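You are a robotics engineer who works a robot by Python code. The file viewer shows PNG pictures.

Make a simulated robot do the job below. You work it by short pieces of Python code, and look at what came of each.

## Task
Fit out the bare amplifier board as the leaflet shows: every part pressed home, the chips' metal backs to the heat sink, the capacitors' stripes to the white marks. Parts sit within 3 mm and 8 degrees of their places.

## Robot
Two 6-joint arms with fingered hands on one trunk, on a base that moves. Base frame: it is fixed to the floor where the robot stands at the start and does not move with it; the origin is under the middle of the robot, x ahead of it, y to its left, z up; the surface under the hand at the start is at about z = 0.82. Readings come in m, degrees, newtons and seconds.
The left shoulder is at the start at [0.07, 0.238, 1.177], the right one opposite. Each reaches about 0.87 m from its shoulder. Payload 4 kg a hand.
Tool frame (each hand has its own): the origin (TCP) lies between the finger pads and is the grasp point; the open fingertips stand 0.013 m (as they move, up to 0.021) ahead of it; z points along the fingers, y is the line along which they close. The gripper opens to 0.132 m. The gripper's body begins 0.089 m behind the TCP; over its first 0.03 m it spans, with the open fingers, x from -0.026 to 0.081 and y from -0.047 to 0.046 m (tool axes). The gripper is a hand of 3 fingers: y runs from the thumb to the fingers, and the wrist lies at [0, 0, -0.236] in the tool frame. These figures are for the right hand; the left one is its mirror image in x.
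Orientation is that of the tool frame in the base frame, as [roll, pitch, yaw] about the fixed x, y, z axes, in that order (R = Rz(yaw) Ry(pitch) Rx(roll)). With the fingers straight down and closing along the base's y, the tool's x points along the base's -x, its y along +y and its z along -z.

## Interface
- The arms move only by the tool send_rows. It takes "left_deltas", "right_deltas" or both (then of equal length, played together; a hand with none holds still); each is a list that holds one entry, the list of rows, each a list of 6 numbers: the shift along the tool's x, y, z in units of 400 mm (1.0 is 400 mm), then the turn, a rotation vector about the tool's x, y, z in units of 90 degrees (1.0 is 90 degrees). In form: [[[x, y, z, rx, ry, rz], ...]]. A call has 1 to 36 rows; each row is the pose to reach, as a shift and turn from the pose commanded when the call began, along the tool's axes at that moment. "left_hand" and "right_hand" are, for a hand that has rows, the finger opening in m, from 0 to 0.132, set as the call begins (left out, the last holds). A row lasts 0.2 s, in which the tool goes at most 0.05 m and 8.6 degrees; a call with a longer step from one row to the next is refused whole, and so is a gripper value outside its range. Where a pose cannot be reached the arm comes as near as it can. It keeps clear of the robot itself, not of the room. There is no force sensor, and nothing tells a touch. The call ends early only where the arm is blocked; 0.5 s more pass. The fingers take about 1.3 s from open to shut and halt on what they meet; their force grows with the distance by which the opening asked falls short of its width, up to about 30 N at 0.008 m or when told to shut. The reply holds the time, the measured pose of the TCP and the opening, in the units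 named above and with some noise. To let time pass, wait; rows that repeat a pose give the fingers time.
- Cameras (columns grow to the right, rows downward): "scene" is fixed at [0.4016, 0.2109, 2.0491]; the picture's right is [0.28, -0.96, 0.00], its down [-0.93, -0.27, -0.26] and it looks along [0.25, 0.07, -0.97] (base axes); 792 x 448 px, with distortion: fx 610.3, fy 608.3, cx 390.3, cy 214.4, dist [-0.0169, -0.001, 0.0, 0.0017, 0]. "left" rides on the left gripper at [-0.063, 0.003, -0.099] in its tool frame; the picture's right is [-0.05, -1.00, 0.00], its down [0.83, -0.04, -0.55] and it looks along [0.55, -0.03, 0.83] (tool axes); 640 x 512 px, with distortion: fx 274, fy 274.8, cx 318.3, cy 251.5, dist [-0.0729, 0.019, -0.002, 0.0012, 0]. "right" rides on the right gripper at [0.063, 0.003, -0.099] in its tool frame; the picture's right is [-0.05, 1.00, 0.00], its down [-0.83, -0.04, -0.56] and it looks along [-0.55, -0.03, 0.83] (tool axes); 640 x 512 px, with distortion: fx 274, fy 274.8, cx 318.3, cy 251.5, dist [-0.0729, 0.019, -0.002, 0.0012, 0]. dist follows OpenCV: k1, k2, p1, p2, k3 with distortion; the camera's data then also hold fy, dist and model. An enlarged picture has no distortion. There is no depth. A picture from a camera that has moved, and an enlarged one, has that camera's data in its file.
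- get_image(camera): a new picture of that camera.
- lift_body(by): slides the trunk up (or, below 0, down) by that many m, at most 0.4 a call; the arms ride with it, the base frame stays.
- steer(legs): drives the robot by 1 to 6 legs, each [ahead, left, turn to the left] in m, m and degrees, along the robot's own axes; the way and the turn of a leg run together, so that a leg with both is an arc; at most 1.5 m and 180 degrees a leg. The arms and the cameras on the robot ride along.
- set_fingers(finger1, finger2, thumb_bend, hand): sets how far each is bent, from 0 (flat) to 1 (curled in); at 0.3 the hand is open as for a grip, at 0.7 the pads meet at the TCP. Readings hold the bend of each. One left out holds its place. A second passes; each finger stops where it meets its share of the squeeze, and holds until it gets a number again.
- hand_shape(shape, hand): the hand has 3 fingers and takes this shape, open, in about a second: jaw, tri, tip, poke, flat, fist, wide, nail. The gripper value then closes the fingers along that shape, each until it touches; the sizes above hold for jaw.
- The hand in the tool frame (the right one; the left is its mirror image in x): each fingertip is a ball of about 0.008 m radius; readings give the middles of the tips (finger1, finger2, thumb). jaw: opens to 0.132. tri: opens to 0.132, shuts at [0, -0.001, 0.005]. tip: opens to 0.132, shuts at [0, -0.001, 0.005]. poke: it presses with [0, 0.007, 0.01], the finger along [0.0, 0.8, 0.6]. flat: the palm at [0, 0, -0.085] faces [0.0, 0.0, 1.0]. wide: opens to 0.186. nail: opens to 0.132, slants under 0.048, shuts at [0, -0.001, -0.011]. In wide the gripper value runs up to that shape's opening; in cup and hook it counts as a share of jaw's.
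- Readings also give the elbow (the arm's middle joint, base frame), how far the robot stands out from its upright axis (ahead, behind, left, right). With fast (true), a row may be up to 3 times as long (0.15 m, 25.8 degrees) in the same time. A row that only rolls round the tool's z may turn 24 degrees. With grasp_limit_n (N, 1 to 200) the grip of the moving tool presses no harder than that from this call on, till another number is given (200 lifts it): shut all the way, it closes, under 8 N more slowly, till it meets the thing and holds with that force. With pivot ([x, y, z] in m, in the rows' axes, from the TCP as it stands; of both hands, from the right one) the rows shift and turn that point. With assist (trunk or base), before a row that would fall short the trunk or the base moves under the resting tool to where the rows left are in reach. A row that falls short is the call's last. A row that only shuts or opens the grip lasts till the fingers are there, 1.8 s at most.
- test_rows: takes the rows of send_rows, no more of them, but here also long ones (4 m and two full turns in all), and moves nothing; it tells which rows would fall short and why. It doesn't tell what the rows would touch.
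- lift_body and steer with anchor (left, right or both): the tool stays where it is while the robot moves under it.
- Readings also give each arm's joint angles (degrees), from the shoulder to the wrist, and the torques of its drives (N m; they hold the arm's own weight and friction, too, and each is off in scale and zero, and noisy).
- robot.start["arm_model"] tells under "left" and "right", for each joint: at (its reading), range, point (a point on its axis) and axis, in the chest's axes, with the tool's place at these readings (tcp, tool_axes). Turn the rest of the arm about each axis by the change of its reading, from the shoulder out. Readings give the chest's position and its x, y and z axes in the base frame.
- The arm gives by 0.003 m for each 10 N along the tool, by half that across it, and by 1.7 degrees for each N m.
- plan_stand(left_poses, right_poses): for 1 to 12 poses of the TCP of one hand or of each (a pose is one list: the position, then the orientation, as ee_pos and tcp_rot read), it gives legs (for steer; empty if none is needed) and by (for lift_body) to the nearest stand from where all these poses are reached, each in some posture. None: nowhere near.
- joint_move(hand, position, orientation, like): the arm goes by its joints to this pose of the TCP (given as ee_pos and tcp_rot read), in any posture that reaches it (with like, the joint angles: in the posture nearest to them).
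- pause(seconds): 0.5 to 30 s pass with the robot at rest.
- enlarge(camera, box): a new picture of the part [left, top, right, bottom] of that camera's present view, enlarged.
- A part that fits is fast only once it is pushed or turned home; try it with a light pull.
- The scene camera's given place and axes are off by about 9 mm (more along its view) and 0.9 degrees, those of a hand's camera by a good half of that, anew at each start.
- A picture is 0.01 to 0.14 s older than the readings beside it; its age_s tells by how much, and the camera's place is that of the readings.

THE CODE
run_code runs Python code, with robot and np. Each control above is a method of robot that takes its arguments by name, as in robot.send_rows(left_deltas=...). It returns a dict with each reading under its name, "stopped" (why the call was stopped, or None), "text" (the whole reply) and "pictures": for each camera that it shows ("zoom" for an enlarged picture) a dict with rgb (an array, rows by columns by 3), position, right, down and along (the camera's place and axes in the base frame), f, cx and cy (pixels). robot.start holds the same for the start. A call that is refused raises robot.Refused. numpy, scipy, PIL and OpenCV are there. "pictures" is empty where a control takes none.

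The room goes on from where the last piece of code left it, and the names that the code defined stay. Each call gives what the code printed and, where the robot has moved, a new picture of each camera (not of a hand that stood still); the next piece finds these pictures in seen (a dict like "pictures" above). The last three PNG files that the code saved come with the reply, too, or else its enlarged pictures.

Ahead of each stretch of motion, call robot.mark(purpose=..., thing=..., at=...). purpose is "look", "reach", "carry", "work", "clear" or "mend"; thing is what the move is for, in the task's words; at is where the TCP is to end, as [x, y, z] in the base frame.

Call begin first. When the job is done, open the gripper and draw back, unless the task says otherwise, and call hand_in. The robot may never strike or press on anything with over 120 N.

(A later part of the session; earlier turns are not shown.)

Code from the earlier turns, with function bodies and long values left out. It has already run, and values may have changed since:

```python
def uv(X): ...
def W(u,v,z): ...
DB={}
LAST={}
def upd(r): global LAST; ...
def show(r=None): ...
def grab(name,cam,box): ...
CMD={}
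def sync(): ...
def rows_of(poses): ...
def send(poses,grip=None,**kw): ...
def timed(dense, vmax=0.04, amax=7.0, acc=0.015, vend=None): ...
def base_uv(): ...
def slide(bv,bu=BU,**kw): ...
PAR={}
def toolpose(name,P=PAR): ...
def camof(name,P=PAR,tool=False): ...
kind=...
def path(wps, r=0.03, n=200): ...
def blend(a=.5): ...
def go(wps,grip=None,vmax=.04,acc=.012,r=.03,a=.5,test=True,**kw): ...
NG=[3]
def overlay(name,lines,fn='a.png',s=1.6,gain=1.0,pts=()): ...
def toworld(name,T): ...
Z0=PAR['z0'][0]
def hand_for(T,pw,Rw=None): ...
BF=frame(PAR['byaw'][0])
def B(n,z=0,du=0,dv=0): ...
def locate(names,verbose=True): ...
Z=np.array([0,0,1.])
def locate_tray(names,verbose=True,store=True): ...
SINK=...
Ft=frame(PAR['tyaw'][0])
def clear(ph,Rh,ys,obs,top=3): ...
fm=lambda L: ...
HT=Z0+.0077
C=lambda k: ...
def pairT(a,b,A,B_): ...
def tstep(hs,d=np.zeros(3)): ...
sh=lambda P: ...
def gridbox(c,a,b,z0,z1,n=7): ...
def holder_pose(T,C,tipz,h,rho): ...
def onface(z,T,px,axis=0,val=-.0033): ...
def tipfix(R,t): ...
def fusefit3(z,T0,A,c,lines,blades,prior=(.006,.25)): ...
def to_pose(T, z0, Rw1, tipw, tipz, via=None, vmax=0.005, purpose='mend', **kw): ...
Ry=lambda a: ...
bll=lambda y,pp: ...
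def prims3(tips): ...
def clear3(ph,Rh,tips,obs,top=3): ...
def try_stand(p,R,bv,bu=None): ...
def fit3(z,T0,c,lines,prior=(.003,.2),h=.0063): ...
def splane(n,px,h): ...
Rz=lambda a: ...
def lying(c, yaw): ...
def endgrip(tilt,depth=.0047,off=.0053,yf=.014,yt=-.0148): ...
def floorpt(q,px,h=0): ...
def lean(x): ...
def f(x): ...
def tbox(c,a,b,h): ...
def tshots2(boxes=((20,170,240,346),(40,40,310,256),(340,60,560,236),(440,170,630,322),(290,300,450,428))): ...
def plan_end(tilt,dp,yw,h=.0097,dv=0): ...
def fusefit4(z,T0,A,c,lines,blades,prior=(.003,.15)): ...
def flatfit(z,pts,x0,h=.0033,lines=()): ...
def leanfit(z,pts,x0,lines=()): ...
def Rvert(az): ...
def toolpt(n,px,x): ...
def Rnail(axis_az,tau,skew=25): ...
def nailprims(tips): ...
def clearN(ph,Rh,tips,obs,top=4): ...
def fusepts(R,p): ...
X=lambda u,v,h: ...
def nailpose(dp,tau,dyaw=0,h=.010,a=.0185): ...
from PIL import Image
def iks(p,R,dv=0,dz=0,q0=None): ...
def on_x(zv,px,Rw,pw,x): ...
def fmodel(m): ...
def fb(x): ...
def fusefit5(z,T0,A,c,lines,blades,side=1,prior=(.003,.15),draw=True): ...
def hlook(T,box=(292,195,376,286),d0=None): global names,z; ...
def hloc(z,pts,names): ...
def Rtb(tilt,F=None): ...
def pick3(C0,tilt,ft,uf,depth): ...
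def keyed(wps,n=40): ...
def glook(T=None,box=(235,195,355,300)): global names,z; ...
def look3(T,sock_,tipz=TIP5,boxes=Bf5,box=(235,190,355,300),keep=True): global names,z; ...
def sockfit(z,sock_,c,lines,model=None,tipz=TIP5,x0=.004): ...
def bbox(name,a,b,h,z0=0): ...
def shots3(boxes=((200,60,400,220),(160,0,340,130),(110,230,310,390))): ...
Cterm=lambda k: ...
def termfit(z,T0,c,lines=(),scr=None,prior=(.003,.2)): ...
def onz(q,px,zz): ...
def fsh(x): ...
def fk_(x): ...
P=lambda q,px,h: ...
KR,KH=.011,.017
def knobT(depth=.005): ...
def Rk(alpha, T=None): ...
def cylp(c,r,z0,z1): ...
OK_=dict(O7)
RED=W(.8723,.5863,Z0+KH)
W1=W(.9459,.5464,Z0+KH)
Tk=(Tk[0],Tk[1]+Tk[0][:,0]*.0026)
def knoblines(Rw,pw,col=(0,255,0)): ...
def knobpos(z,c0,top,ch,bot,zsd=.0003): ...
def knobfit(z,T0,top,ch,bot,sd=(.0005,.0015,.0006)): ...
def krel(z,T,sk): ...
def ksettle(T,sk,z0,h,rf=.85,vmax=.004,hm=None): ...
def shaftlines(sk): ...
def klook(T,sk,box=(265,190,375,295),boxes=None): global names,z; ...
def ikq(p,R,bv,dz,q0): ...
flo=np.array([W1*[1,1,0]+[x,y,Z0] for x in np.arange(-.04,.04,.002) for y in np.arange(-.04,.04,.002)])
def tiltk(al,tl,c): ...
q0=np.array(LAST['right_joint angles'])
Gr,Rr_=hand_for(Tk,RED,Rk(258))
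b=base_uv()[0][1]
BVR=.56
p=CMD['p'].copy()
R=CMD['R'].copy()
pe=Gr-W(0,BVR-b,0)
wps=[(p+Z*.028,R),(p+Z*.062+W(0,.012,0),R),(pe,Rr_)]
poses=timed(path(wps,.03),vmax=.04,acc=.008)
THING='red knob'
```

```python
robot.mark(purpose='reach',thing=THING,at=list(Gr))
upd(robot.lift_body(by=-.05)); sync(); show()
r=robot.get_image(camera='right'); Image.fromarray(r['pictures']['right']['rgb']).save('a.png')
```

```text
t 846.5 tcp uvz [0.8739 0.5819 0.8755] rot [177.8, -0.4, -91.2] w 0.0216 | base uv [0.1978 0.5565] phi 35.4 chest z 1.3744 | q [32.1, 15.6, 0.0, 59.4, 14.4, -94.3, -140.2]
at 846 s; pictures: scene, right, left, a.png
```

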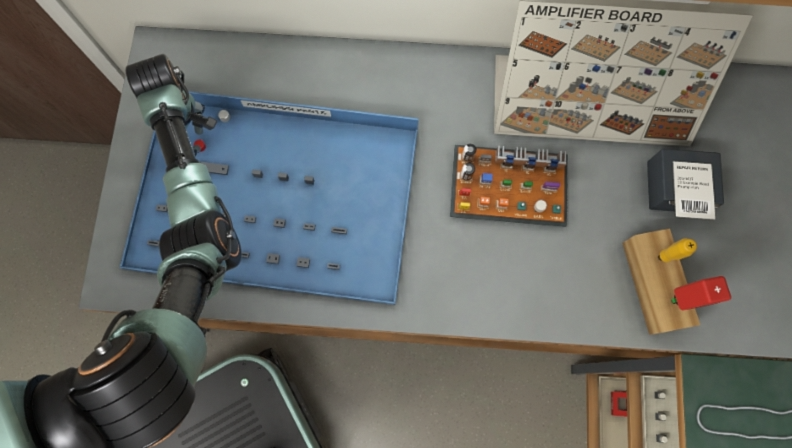

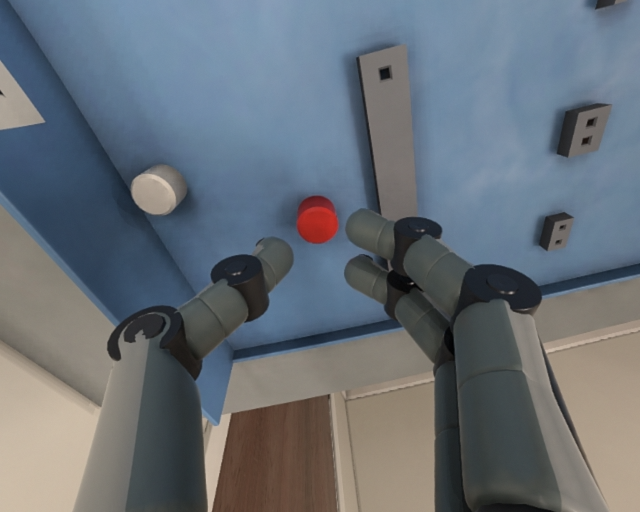

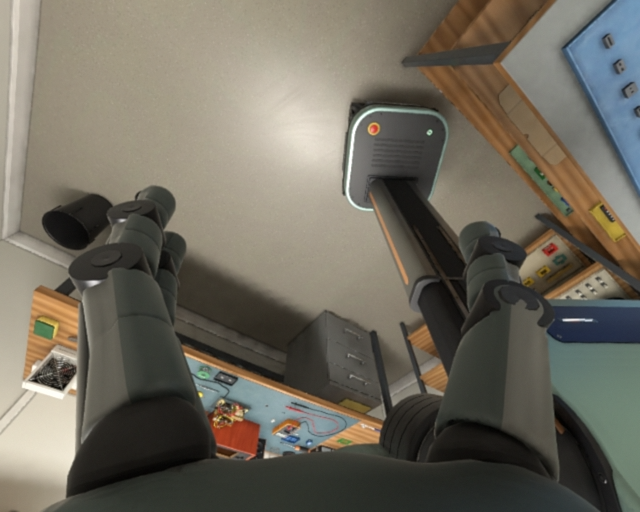

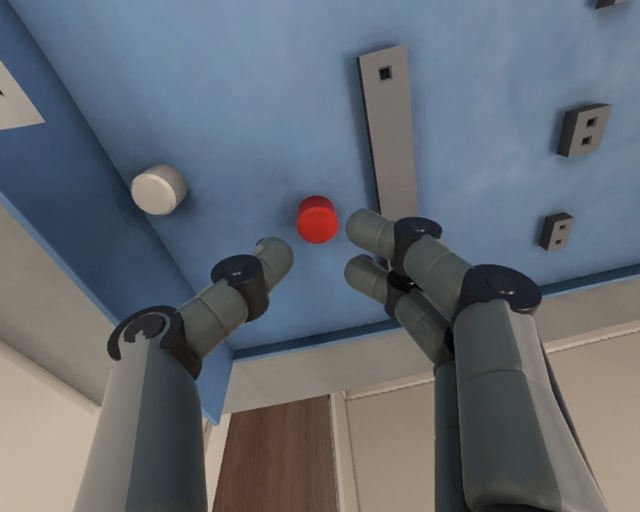

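```python
names=tshots2(((340,30,440,130),(530,90,640,175),(510,195,600,265),(340,110,440,220))); locate_tray(names); print(locate_tray.res)
z='r%d_y'%NG[0]; grab(z,'right',[270,180,366,266]); overlay(z,knoblines(Ft,RED),'a.png',gain=1.2)
zw='r%d_w'%NG[0]; grab(zw,'right',[110,150,206,236]); overlay(zw,knoblines(Ft,W1),'b.png',gain=1.2)
Image.fromarray(DB[z]['rgb']).save('c.png')
print(DB[z]['rgb'].shape)
```

```text
tray: n 43 rms mm 0.12 d [-1.4  1.9 -0.3] [0.05 0.02 0.1 ] sd [0.36 0.38 0.44] tcp [872.5 583.9 875.2]
{('t1', 0, -1): (-0.06, 7), ('t1', 0, 1): (-0.13, 7), ('t1', 1, -1): (0.2, 4), ('t1', 1, 1): (-0.03, 3), ('g1', 0, -1): (-0.16, 7), ('g1', 0, 1): (-0.06, 7), ('g1', 1, -1): (-0.12, 4), ('g1', 1, 1): (0.05, 4)}
(512, 640, 3)
at 846 s; pictures: a.png, b.png, c.png
```

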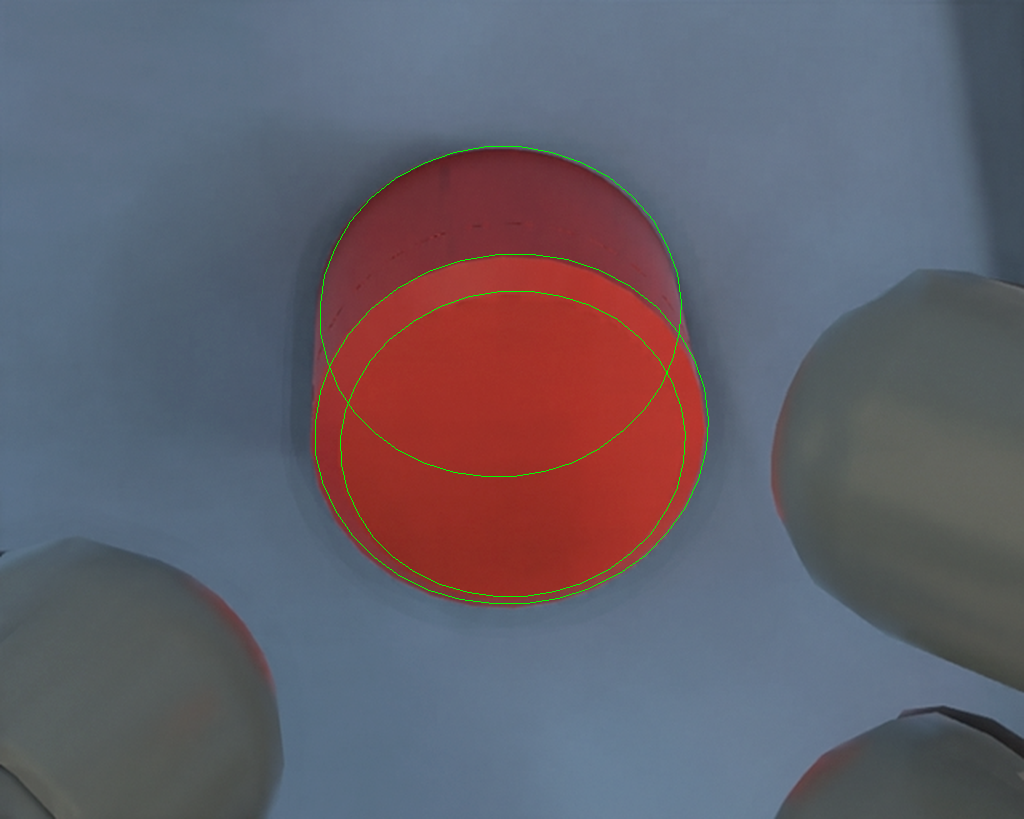

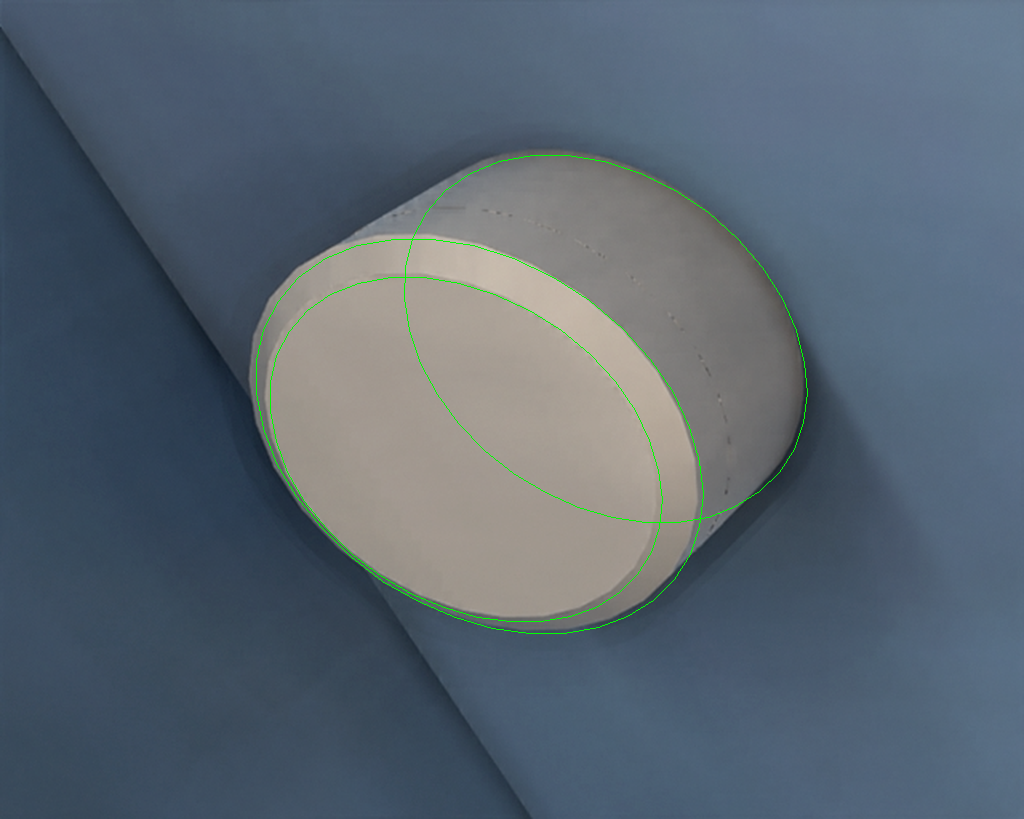

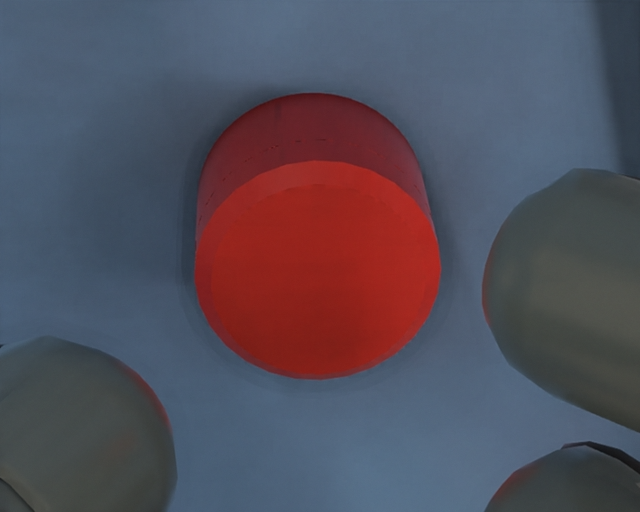

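```python
print(LAST['right_fingertips'])
t,Rt=toolpose(names[0])
print([(Rt.T@(np.array(x)-np.array(LAST['right_ee_pos']))*1000).round(1) for x in LAST['right_fingertips']])
```

```text
[[0.0118, 0.0192, 0.0045], [-0.0115, 0.0191, 0.0052], [-0.0002, -0.0201, 0.0031]]
[array([731.1, 682.6, 902.8]), array([731.7, 705.9, 903. ]), array([770.6, 693.7, 904.9])]
at 846 s; pictures: none, as the robot has not moved
```

```python
def holder_pts(n):
    h=PAR['h_'+kind[n]]; c=np.r_[PAR['c_'+n],0]
    return np.array([c+Ft@np.array([x,y,0])+Z*zz for x in np.linspace(-h[0],h[0],41) for y in np.linspace(-h[1],h[1],41) for zz in (Z0,HT)])
print(HT,{n:(kind[n],uv(np.r_[PAR['c_'+n],0])[:2]) for n in kind})
obsT={n:holder_pts(n) for n in kind if kind[n]!='cap'}; obsT['flo']=flo; obsT['knob']=cylp(RED-Z*KH,KR,0,KH)
for ys in ((.0232,.0232,-.024),(.022,.022,-.023)): print(clear(Gr,Rr_,ys,obsT,4))
print(uv(Gr),uv(t))
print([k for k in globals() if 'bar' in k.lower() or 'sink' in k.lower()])
```

```text
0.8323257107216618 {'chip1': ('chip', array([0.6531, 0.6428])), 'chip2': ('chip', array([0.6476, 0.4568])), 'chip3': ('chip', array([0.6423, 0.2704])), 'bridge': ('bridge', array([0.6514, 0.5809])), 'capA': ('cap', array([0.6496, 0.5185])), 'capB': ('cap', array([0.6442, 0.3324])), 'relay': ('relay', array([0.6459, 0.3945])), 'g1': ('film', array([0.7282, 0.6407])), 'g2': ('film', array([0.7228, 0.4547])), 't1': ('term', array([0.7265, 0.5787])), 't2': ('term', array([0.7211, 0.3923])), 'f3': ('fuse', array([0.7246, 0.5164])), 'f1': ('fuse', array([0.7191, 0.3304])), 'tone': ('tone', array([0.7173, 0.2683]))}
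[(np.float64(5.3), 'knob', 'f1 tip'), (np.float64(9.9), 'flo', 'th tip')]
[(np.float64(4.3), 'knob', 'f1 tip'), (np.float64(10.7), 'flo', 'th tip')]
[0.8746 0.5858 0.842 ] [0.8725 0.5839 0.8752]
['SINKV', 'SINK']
at 846 s; pictures: none, as the robot has not moved
```

```python
print(uv(SINK) if np.shape(SINK)==(3,) else np.shape(SINK))
zb='r%d_b'%NG[0]; grab(zb,'right',[300,30,480,250]); Image.fromarray(DB[zb]['rgb']).save('a.png'); print(DB[zb]['rgb'].shape)
```

```text
(11, 6)
(512, 640, 3)
at 846 s; pictures: a.png
```

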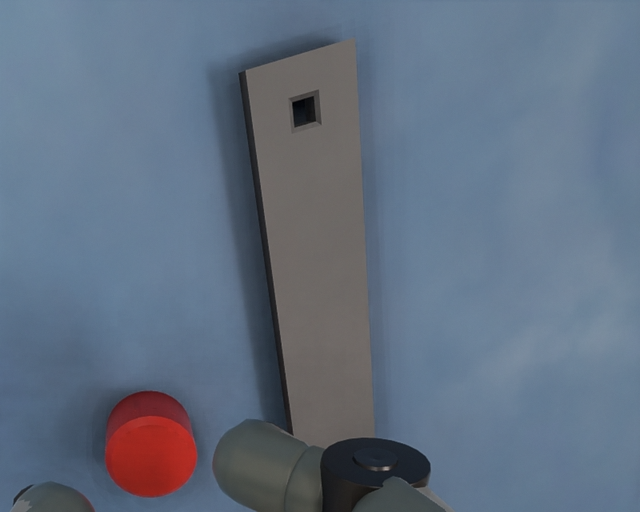

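```python
q=camof(zb); s=1.6
a=onz(q,(245*s,70*s),HT); b_=onz(q,(293*s,430*s),HT); print(uv(a),uv(b_),uv(onz(q,(239*s,73*s),Z0)),uv(onz(q,(286*s,430*s),Z0)))
d_=(b_-a)/np.linalg.norm(b_-a); n_=np.cross(Z,d_); n_*=-np.sign(n_@W(1,0,0))
obsT['bar']=np.array([a+d_*x+n_*y+Z*zz for x in np.linspace(0,.14,141) for y in (0,.002,.005,.01) for zz in (0,-.002,-.004)])
for ys in ((.0232,.0232,-.024),(.022,.022,-.023)): print(clear(Gr,Rr_,ys,obsT,4))
```

```text
[0.8352 0.5182 0.8323] [0.8372 0.593  0.8323] [0.8351 0.5183 0.8246] [0.8378 0.5966 0.8246]
[(np.float64(4.9), 'bar', 'f1 tip'), (np.float64(5.3), 'knob', 'f1 tip'), (np.float64(9.9), 'flo', 'th tip')]
[(np.float64(4.3), 'knob', 'f1 tip'), (np.float64(5.7), 'bar', 'f1 tip'), (np.float64(10.7), 'flo', 'th tip')]
at 846 s; pictures: none, as the robot has not moved
```

```python
t,Rt=toolpose(names[0]); dR=Rr_@Rt.T; p=CMD['p'].copy(); R=CMD['R'].copy()
d=Gr-t
robot.mark(purpose='reach',thing=THING,at=list(Gr))
go([(p+d*[1,1,0]+Z*(-.010),dR@R),(p+d,dR@R)],grip=.029,vmax=.008,acc=.003,r=.004,a=0,test=False)
prev=PAR['d'+names[0].split('_')[0]].copy()
r=robot.get_image(camera='right'); Image.fromarray(r['pictures']['right']['rgb']).save('a.png')
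```

```text
t 848.0 tcp uvz [0.8769 0.5841 0.8421] rot [177.4, 0.1, -90.5] w 0.0286 | base uv [0.1978 0.5565] phi 35.4 chest z 1.3739 | q [33.8, 14.8, 0.0, 50.7, 13.9, -87.3, -142.4]
   err uvz mm [ 1.   0.2 -0.2] rot [0.22 0.35 0.3 ]
at 848 s; pictures: scene, right, a.png
```

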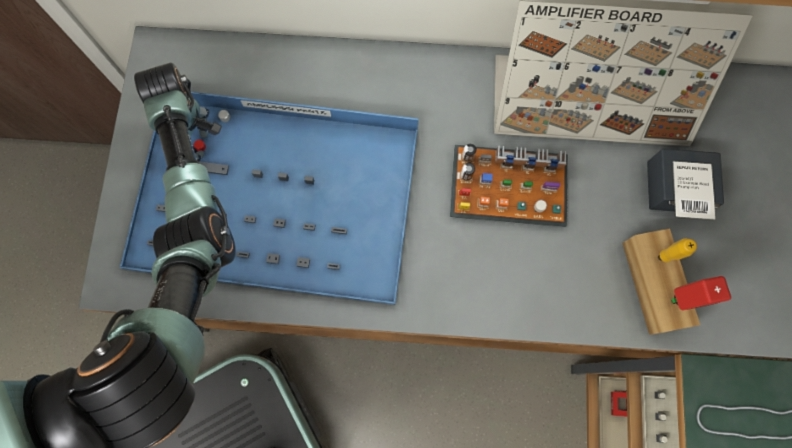

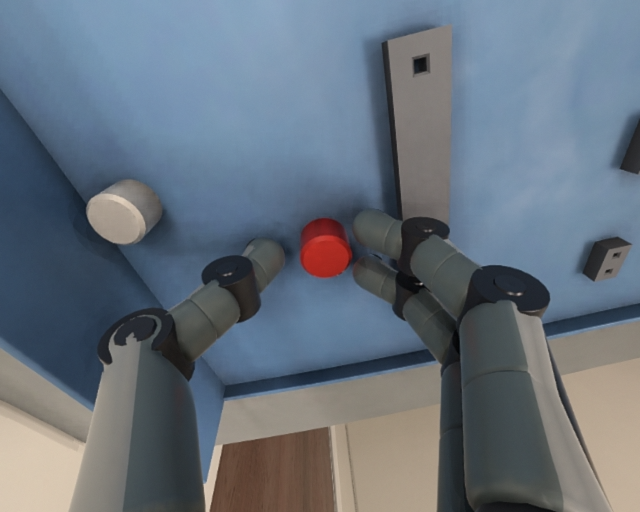

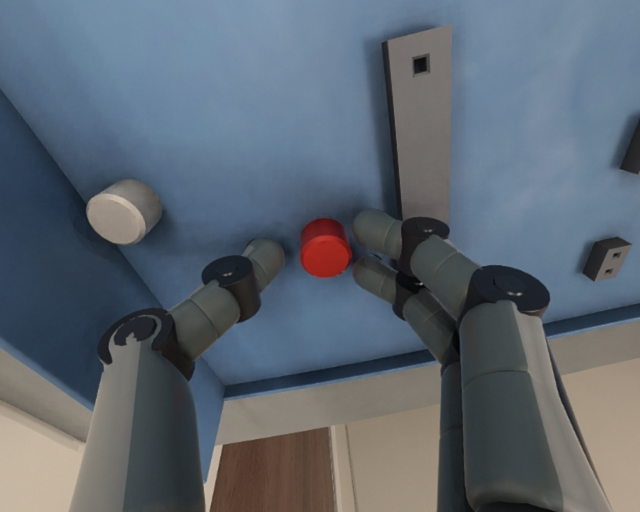

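```python
names=tshots2(((570,220,640,295),(590,100,640,190))); PAR['d'+names[0].split('_')[0]]=prev.copy(); 
try: locate_tray(names)
except Exception as ex: print(ex)
z='r%d_y'%NG[0]; grab(z,'right',[275,205,371,291]); overlay(z,knoblines(Ft,RED),'a.png',gain=1.2)
t,Rt=toolpose(z); print((Rt.T@(RED-t)*1000).round(1),Tk[1]*1000,LAST['right_fingertips'])
```

```text
tray: n 30 rms mm 0.09 d [-1.5  1.4 -0.8] [-0.03 -0.01 -0.01] sd [0.63 0.47 0.55] tcp [875.5 585.5 841.3]
[-0.1  3.3 -0.1] [0.     2.3238 0.505 ] [[0.0125, 0.022, 0.0055], [-0.0124, 0.0236, 0.0062], [-0.0004, -0.0243, 0.0038]]
at 848 s; pictures: a.png
```

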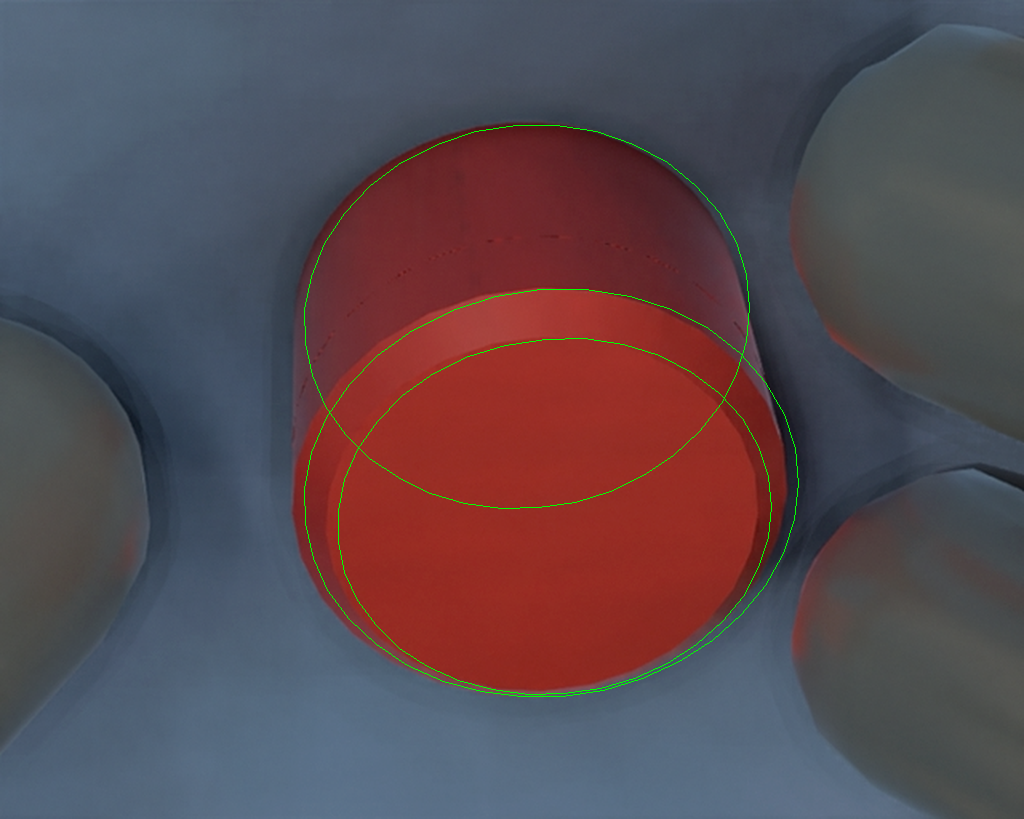

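```python
robot.mark(purpose='reach',thing=THING,at=list(CMD['p']))
send([(CMD['p'],CMD['R'])]*4,grip=.0115,grasp_limit_n=17)
print(LAST['right_fingertips'])
NG[0]+=1; g='r%d'%NG[0]; PAR['d'+g]=PAR['d'+names[0].split('_')[0]].copy()
z=g+'_y'; grab(z,'right',[275,205,371,291]); t,Rt=toolpose(z)
Tk2=(Rt.T@Rk(258),np.array([0,.0024,.0001])); overlay(z,knoblines(*toworld(z,Tk2)),'a.png',gain=1.2); print(Tk2)
```

```text
t 849.8 tcp uvz [0.8768 0.584  0.8423] rot [177.4, 0.1, -90.6] w 0.0147 | base uv [0.1978 0.5565] phi 35.4 chest z 1.3739 | q [33.7, 14.8, 0.0, 50.9, 13.9, -87.4, -142.3]
   err uvz mm [ 0.8  0.1 -0. ] rot [0.22 0.35 0.2 ]
[[0.0117, 0.0141, 0.0054], [-0.0128, 0.0131, 0.0052], [0.0003, -0.015, 0.0032]]
(array([[-0.0015,  1.    , -0.0013],
       [ 0.999 ,  0.0016,  0.0451],
       [ 0.0451, -0.0012, -0.999 ]]), array([0.    , 0.0024, 0.0001]))
at 850 s; pictures: scene, right, a.png
```

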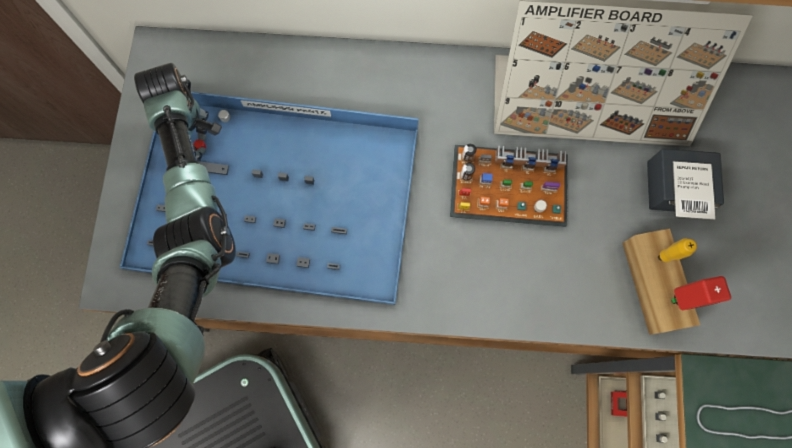

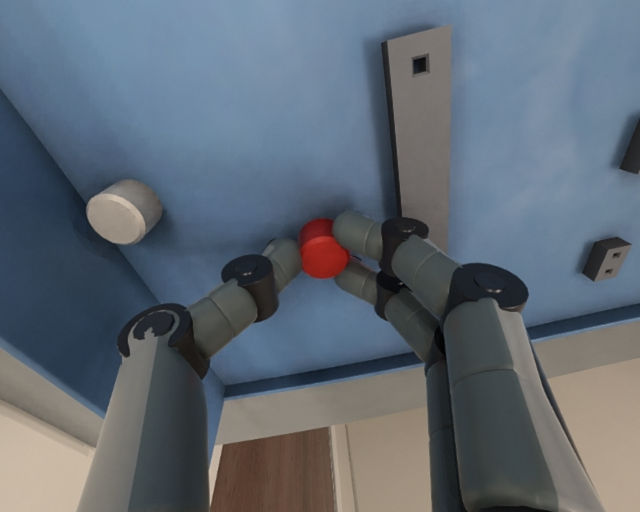

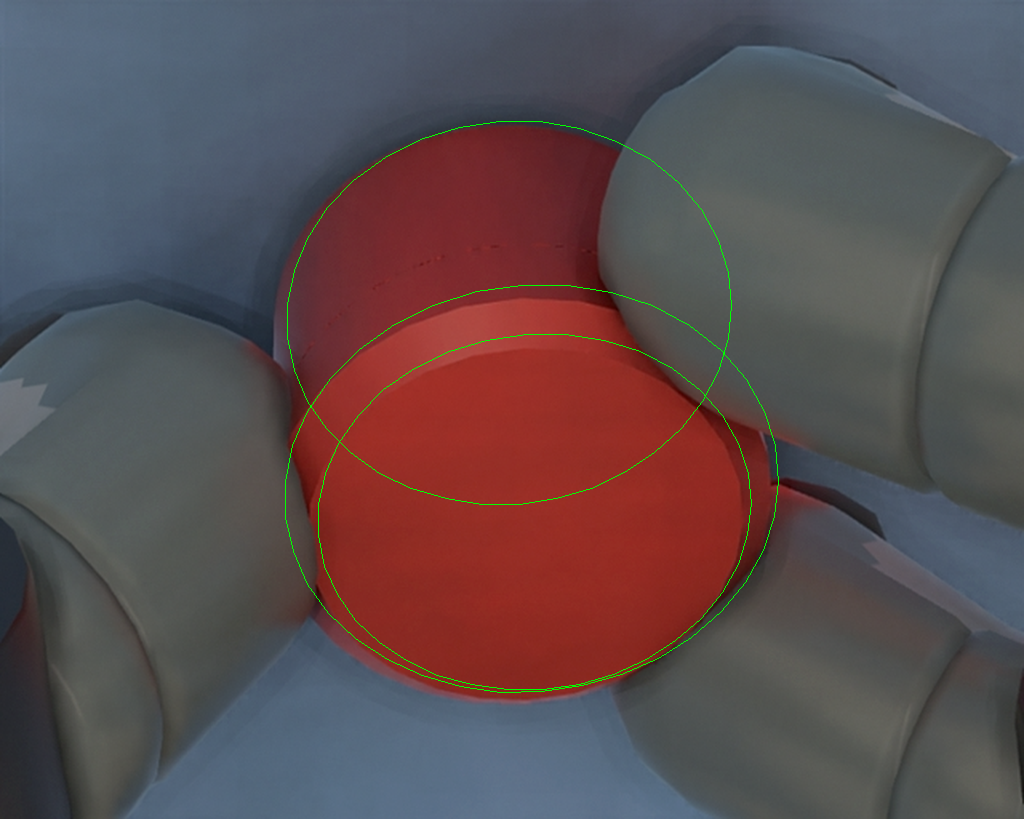

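```python
OK_['K2']=np.vstack([OK_['K2'],cylp(B('K2',0),KR,.008,.025)])
ob={k:v for k,v in OK_.items() if k!='K1'}
for al in (245,250,255,258,262,266,270,275):
    G,Rp=hand_for(Tk2,B('K1',.025-.002),Rk(al,Tk2))
    print(al,clear(G,Rp,(.014,.014,-.015),ob,2),clear(G,Rp,(.0192,.0192,-.020),ob,2))
G,Rp=hand_for(Tk2,B('K1',.025),Rk(258,Tk2))
for dv in np.arange(0,.25,.03):
    ph=G+W(0,dv,0); ph[2]=.905; print(round(dv,2),clear(ph,Rp,(.014,.014,-.015),OK_,1))
```

```text
245 [(np.float64(5.5), 'O2', 'f2 tip'), (np.float64(8.2), 'FM2', 'th dip')] [(np.float64(5.4), 'FM2', 'th dip'), (np.float64(5.4), 'O2', 'f2 tip')]
250 [(np.float64(7.0), 'O2', 'f2 tip'), (np.float64(7.9), 'FM2', 'th dip')] [(np.float64(5.2), 'FM2', 'th dip'), (np.float64(7.0), 'O2', 'f2 tip')]
255 [(np.float64(8.1), 'FM2', 'th dip'), (np.float64(8.3), 'O2', 'f2 tip')] [(np.float64(4.9), 'FM2', 'th tip'), (np.float64(8.6), 'O2', 'f2 tip')]
258 [(np.float64(8.3), 'FM2', 'th dip'), (np.float64(9.0), 'O2', 'f2 tip')] [(np.float64(4.6), 'FM2', 'th tip'), (np.float64(9.6), 'O2', 'f2 tip')]
262 [(np.float64(8.6), 'FM2', 'th dip'), (np.float64(9.9), 'O2', 'f2 tip')] [(np.float64(4.2), 'FM2', 'th tip'), (np.float64(11.0), 'O2', 'f2 tip')]
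266 [(np.float64(8.4), 'FM2', 'th tip'), (np.float64(8.9), 'K2', 'f1 tip')] [(np.float64(4.1), 'FM2', 'th tip'), (np.float64(11.9), 'K2', 'f1 tip')]
270 [(np.float64(7.8), 'K2', 'f1 tip'), (np.float64(8.4), 'FM2', 'th tip')] [(np.float64(4.1), 'FM2', 'th tip'), (np.float64(10.5), 'K2', 'f1 tip')]
275 [(np.float64(6.4), 'K2', 'f1 tip'), (np.float64(8.3), 'FM2', 'th dip')] [(np.float64(4.6), 'FM2', 'th tip'), (np.float64(8.7), 'K2', 'f1 tip')]
0.0 [(np.float64(32.6), 'O2', 'f2 nail')]
0.03 [(np.float64(29.9), 'O2', 'f2 nail')]
0.06 [(np.float64(29.9), 'O1', 'f2 nail')]
0.09 [(np.float64(30.9), 'O1', 'f1 nail')]
0.12 [(np.float64(22.2), 'CP2', 'th tip')]
0.15 [(np.float64(31.4), 'CP2', 'th tip')]
0.18 [(np.float64(49.1), 'CP2', 'th dip')]
0.21 [(np.float64(73.8), 'CP2', 'th dip')]
0.24 []
at 850 s; pictures: none, as the robot has not moved
```

```python
AL=255; sk='K1'; BVB=.16
Gh,Rh_=hand_for(Tk2,B(sk,.018+.011+KH),Rk(AL,Tk2))
b=base_uv()[0][1]; p=CMD['p'].copy(); R=CMD['R'].copy()
pe=Gh+W(0,b-BVB,0); pe[2]=.905
robot.mark(purpose='carry',thing=THING,at=list(Gh))
go([(p+Z*.02,R),(p+Z*.058+W(-.004,-.02,0),R),(pe,Rh_)],vmax=.036,acc=.006,r=.03)
print(LAST['right_fingertips'])
```

```text
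t 853.7 tcp uvz [0.8079 0.2967 0.9034] rot [177.0, 0.3, -93.4] w 0.0146 | base uv [0.1978 0.5565] phi 35.4 chest z 1.3733 | q [-19.5, 69.4, 0.0, 88.7, 72.4, -71.7, -132.3]
   err uvz mm [ 1.2  0.2 -1.6] rot [0.32 0.35 0.3 ]
[[0.0117, 0.0141, 0.0054], [-0.0128, 0.0131, 0.0052], [0.0003, -0.015, 0.0032]]
at 854 s; pictures: scene, right
```

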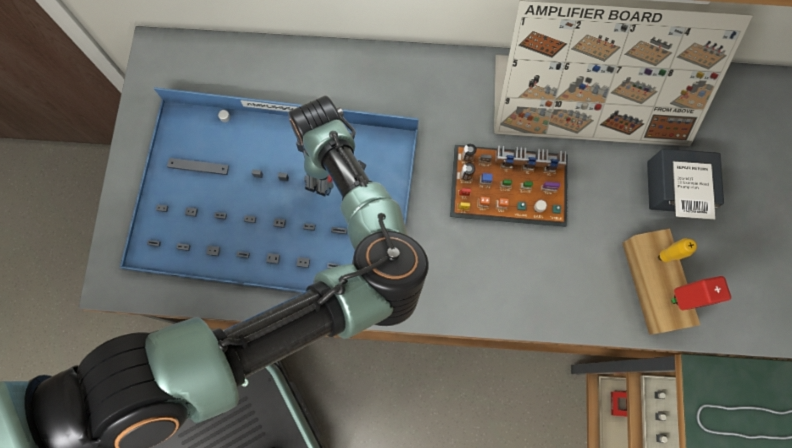

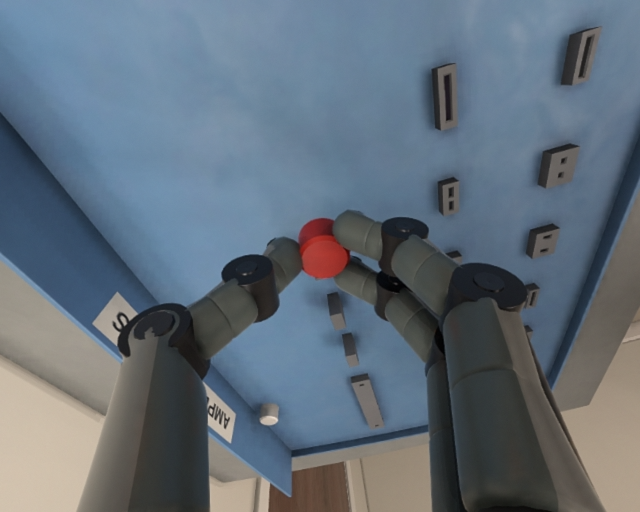

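```python
r=robot.get_image(camera='scene'); pc=r['pictures']['scene']
def sray(px,zz):
    d=np.array(pc['right'])*(px[0]-pc['cx'])/pc['f']+np.array(pc['down'])*(px[1]-pc['cy'])/pc['f']+np.array(pc['along']); o=np.array(pc['position']); return uv(o+d*(zz-o[2])/d[2])
for px in ((570,368),(585,385),(588,447),(680,358),(680,447)):
    print(px,[sray(px,zz)[:2] for zz in (0,.4,.8)])
print({k:v for k,v in LAST.items() if k not in('pictures','text')})
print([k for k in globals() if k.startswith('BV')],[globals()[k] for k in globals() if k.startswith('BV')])
```

```text
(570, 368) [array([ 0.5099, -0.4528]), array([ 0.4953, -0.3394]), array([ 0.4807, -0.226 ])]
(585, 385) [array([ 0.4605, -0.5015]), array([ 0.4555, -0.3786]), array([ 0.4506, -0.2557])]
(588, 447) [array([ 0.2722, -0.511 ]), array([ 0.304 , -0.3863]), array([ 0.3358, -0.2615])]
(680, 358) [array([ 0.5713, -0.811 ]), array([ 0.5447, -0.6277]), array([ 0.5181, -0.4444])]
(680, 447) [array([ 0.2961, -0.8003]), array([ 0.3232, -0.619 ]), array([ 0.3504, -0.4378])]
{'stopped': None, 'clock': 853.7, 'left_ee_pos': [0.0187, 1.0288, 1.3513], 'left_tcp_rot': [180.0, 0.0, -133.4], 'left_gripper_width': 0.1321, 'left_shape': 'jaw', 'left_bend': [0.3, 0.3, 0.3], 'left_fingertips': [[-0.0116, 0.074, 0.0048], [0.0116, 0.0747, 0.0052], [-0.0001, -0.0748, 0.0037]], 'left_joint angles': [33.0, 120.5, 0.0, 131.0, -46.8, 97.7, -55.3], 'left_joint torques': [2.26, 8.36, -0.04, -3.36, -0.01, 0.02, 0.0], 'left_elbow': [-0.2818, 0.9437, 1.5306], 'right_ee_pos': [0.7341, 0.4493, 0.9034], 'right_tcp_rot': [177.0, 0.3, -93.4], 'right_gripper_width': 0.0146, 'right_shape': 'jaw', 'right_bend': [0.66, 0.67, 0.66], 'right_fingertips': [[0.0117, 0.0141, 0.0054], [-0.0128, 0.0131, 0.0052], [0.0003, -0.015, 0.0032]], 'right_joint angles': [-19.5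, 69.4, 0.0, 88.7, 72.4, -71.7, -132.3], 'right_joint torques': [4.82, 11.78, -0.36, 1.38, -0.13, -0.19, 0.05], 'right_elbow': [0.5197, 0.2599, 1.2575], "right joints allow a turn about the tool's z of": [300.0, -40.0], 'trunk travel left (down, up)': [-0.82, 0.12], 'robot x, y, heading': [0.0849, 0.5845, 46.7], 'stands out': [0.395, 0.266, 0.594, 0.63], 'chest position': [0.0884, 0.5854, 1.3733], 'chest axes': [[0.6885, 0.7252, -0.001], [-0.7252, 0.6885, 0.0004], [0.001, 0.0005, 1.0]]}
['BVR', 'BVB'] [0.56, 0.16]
at 854 s; pictures: none, as the robot has not moved
```

```python
robot.mark(purpose='carry',thing=THING,at=list(Gh))
slide(BVB)
go([(Gh,Rh_)],vmax=.008,acc=.003,a=0)
```

```text
t 856.4 tcp uvz [ 0.8121 -0.0955  0.9038] rot [177.1, 0.0, -93.0] w 0.0142 | base uv [0.2032 0.158 ] phi 35.6 chest z 1.3744 | q [-19.1, 69.1, 0.0, 88.8, 71.8, -72.3, -132.1]
t 858.2 tcp uvz [ 0.8072 -0.1031  0.8844] rot [177.5, 0.2, -93.7] w 0.0142 | base uv [0.2031 0.1577] phi 35.6 chest z 1.3745 | q [-18.9, 65.6, 0.0, 87.0, 68.7, -71.4, -133.2]
   err uvz mm [ 0.5 -3.1  1.7] rot [ 0.1  -0.11 -0.  ]
at 858 s; pictures: scene, right, left
```

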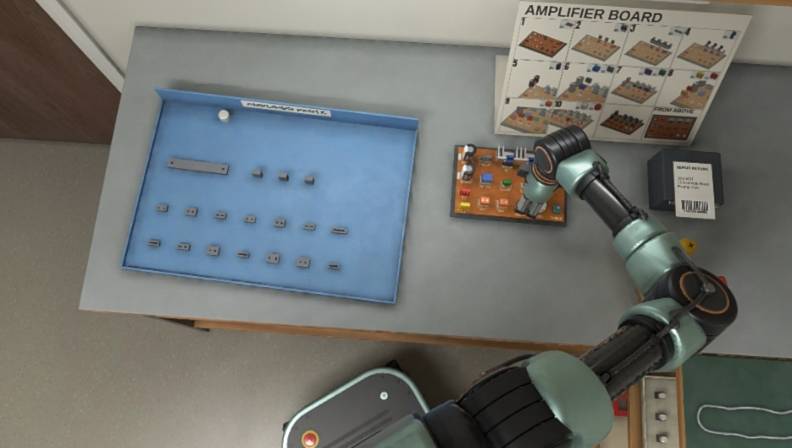

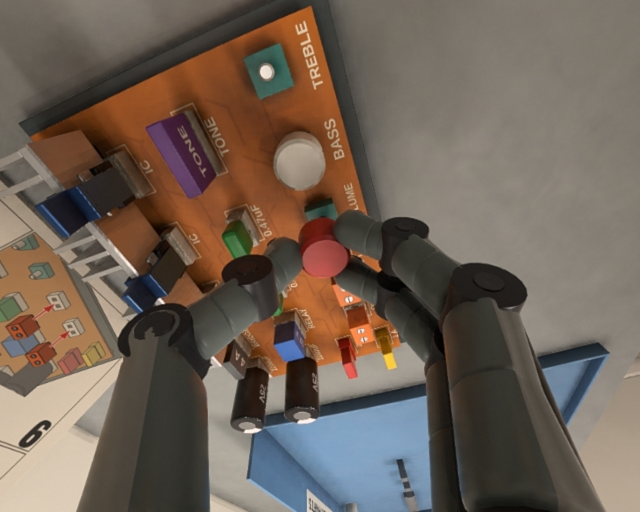

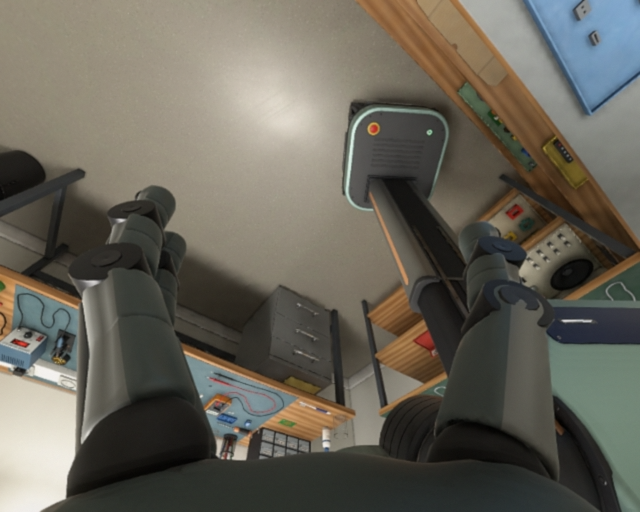

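```python
KB2=((140,70,300,200),(90,130,290,290),(200,20,380,164))
names=shots3(KB2); locate(names)
z='r%d_y'%NG[0]; grab(z,'right',[275,205,371,291]); overlay(z,knoblines(*toworld(z,Tk2)),'b.png',gain=1.5)
zk='r%d_k'%NG[0]; grab(zk,'right',[215,30,395,240]); overlay(zk,shaftlines('K3')+shaftlines('K1')+knoblines(BF,B('K2',.025)),'c.png',gain=1.2)
Image.fromarray(np.clip(DB[z]['rgb']*1.6,0,255).astype('uint8')).resize((1024,819),Image.BICUBIC).save('a.png')
```

```text
located: n 59 rms mm 0.09 d [ 0.2  1.4 -2.1] [-0.09 -0.64 -0.32] sd [0.12 0.17 0.33] tcp [ 807.3 -101.7  882.3]
at 858 s; pictures: b.png, c.png, a.png
```

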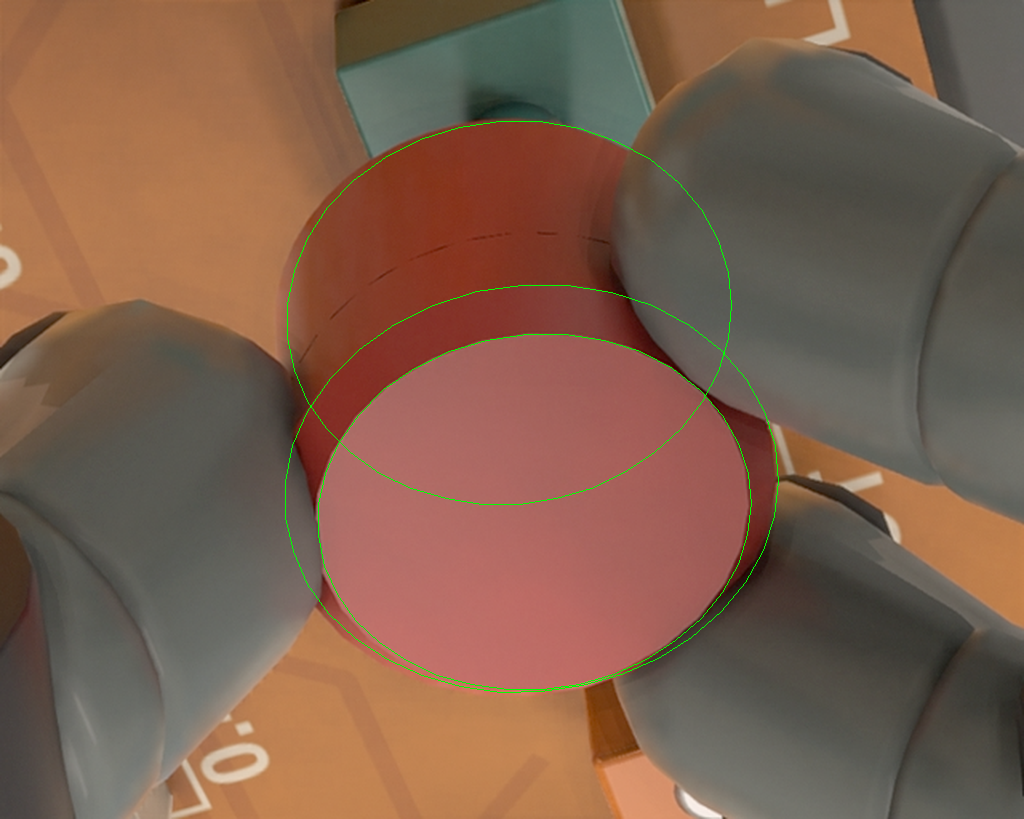

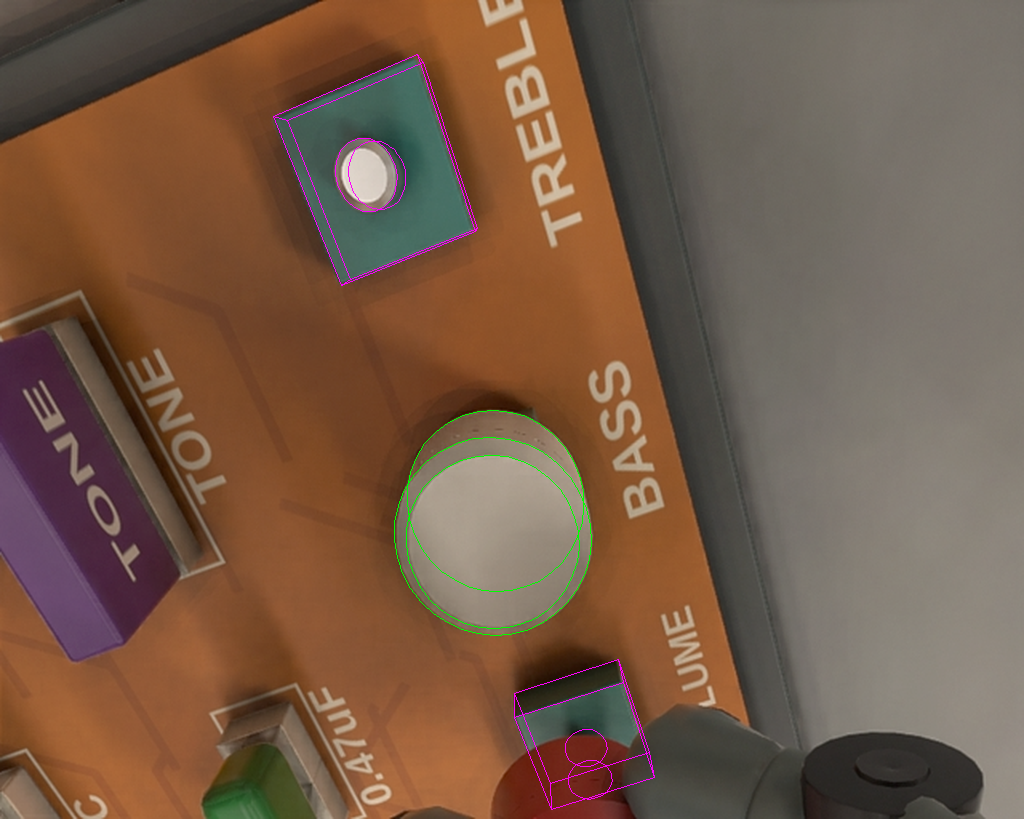

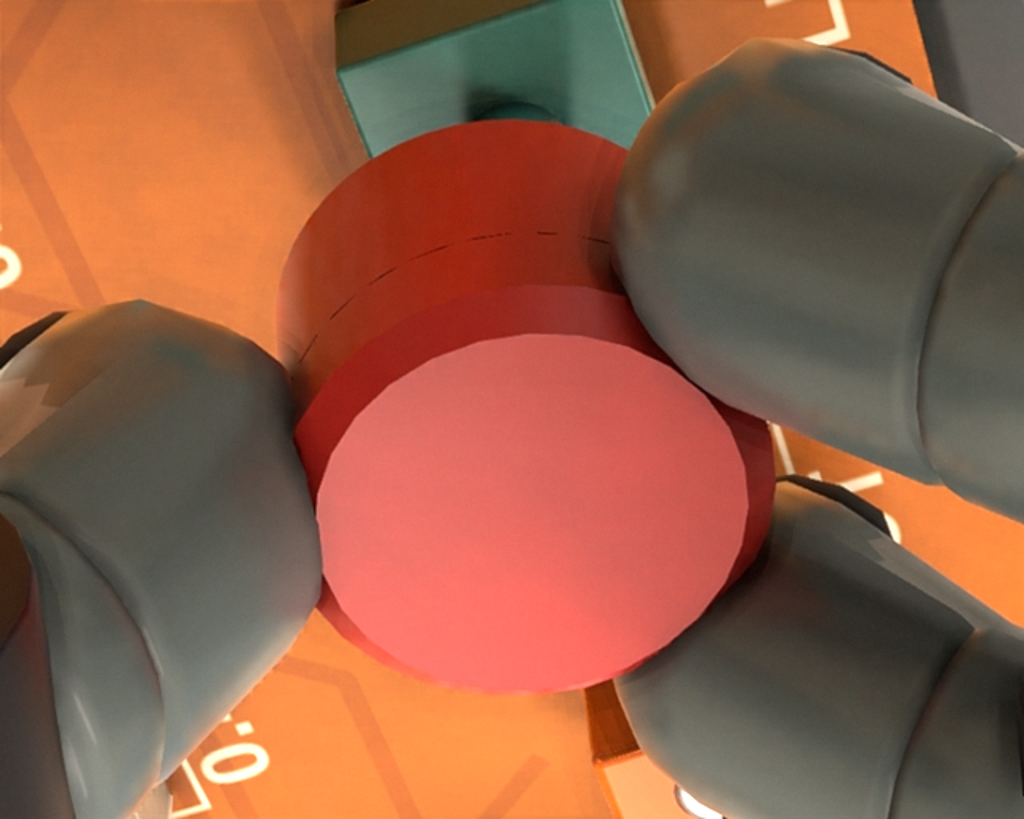

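```python
Tk2=knobfit(z,Tk2,[(317,515),(330,460),(392,383),(470,343),(550,334),(640,355),(722,418),(748,500),(735,567),(690,630),(570,688),(470,685),(400,660),(345,610)],[(345,385),(400,332),(470,296),(545,285),(610,292),(775,470),(765,545)],[(277,320),(290,255),(330,193),(400,146),(500,120),(570,126),(620,146)])
e,ax=krel(z,Tk2,sk)
```

```text
[ 0.6  1.4  2.1  2.4  1.  -1.  -1.1 -1.4 -0.2  1.   1.  -0.5 -0.  -0.1 -6.  -2.7  0.4  0.9  0.7 -0.9  1.1 -0.2  0.3  1.  -0.2  0.4  0.7  0.  -0.1
  0.  -0.1  0.5  0.2] [-0.   0.  -0.1] [1.7 0.5] sd [0.11 0.03 0.17] [0.3 0.2]
[array([13. , 11.3, -3.8]), array([ 11.1, -12.8,  -4.2]), array([-17.1,   0.3,  -4.5])]
   bottom rel shaft mm [ 1.5 -2.  28.7] top leans to u,v deg [-2.2  1. ]
at 858 s; pictures: a.png
```

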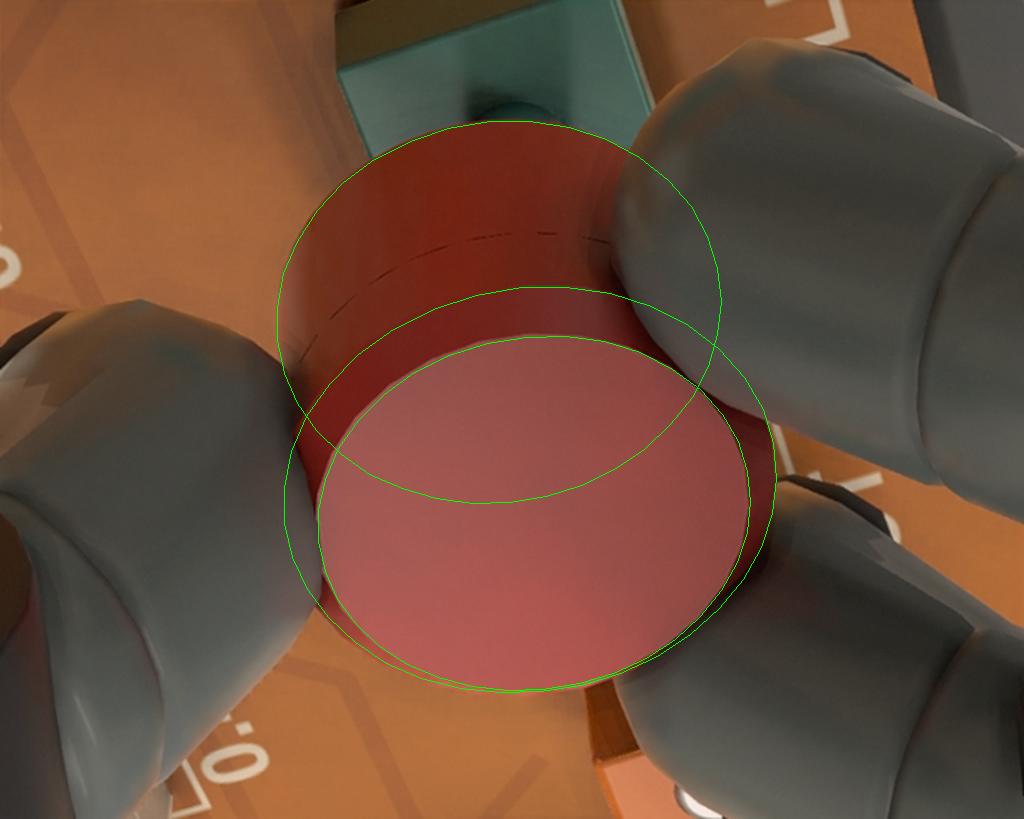

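```python
ksettle(Tk2,sk,z,.0197)
KB2=((130,70,300,206),(80,130,290,298),(200,20,380,164))
e,ax=klook(Tk2,sk,boxes=KB2)
```

```text
t 859.7 tcp uvz [ 0.8063 -0.1016  0.8741] rot [175.4, 0.3, -93.5] w 0.0141 | base uv [0.2031 0.1577] phi 35.6 chest z 1.3745 | q [-15.6, 62.1, 0.0, 84.3, 67.2, -74.7, -136.0]
   err uvz mm [ 0.6 -3.3  0.5] rot [-0.08 -0.    0.21]
   located: n 59 rms mm 0.1 d [-1.3  2.  -0.3] [-0.08 -0.56 -0.46] sd [0.1  0.15 0.27] tcp [805.  -99.6 873.8]
   bottom rel shaft mm [-1.4  0.3 20.2] top leans to u,v deg [-0.2  0.3]
at 860 s; pictures: scene, right, a.png
```

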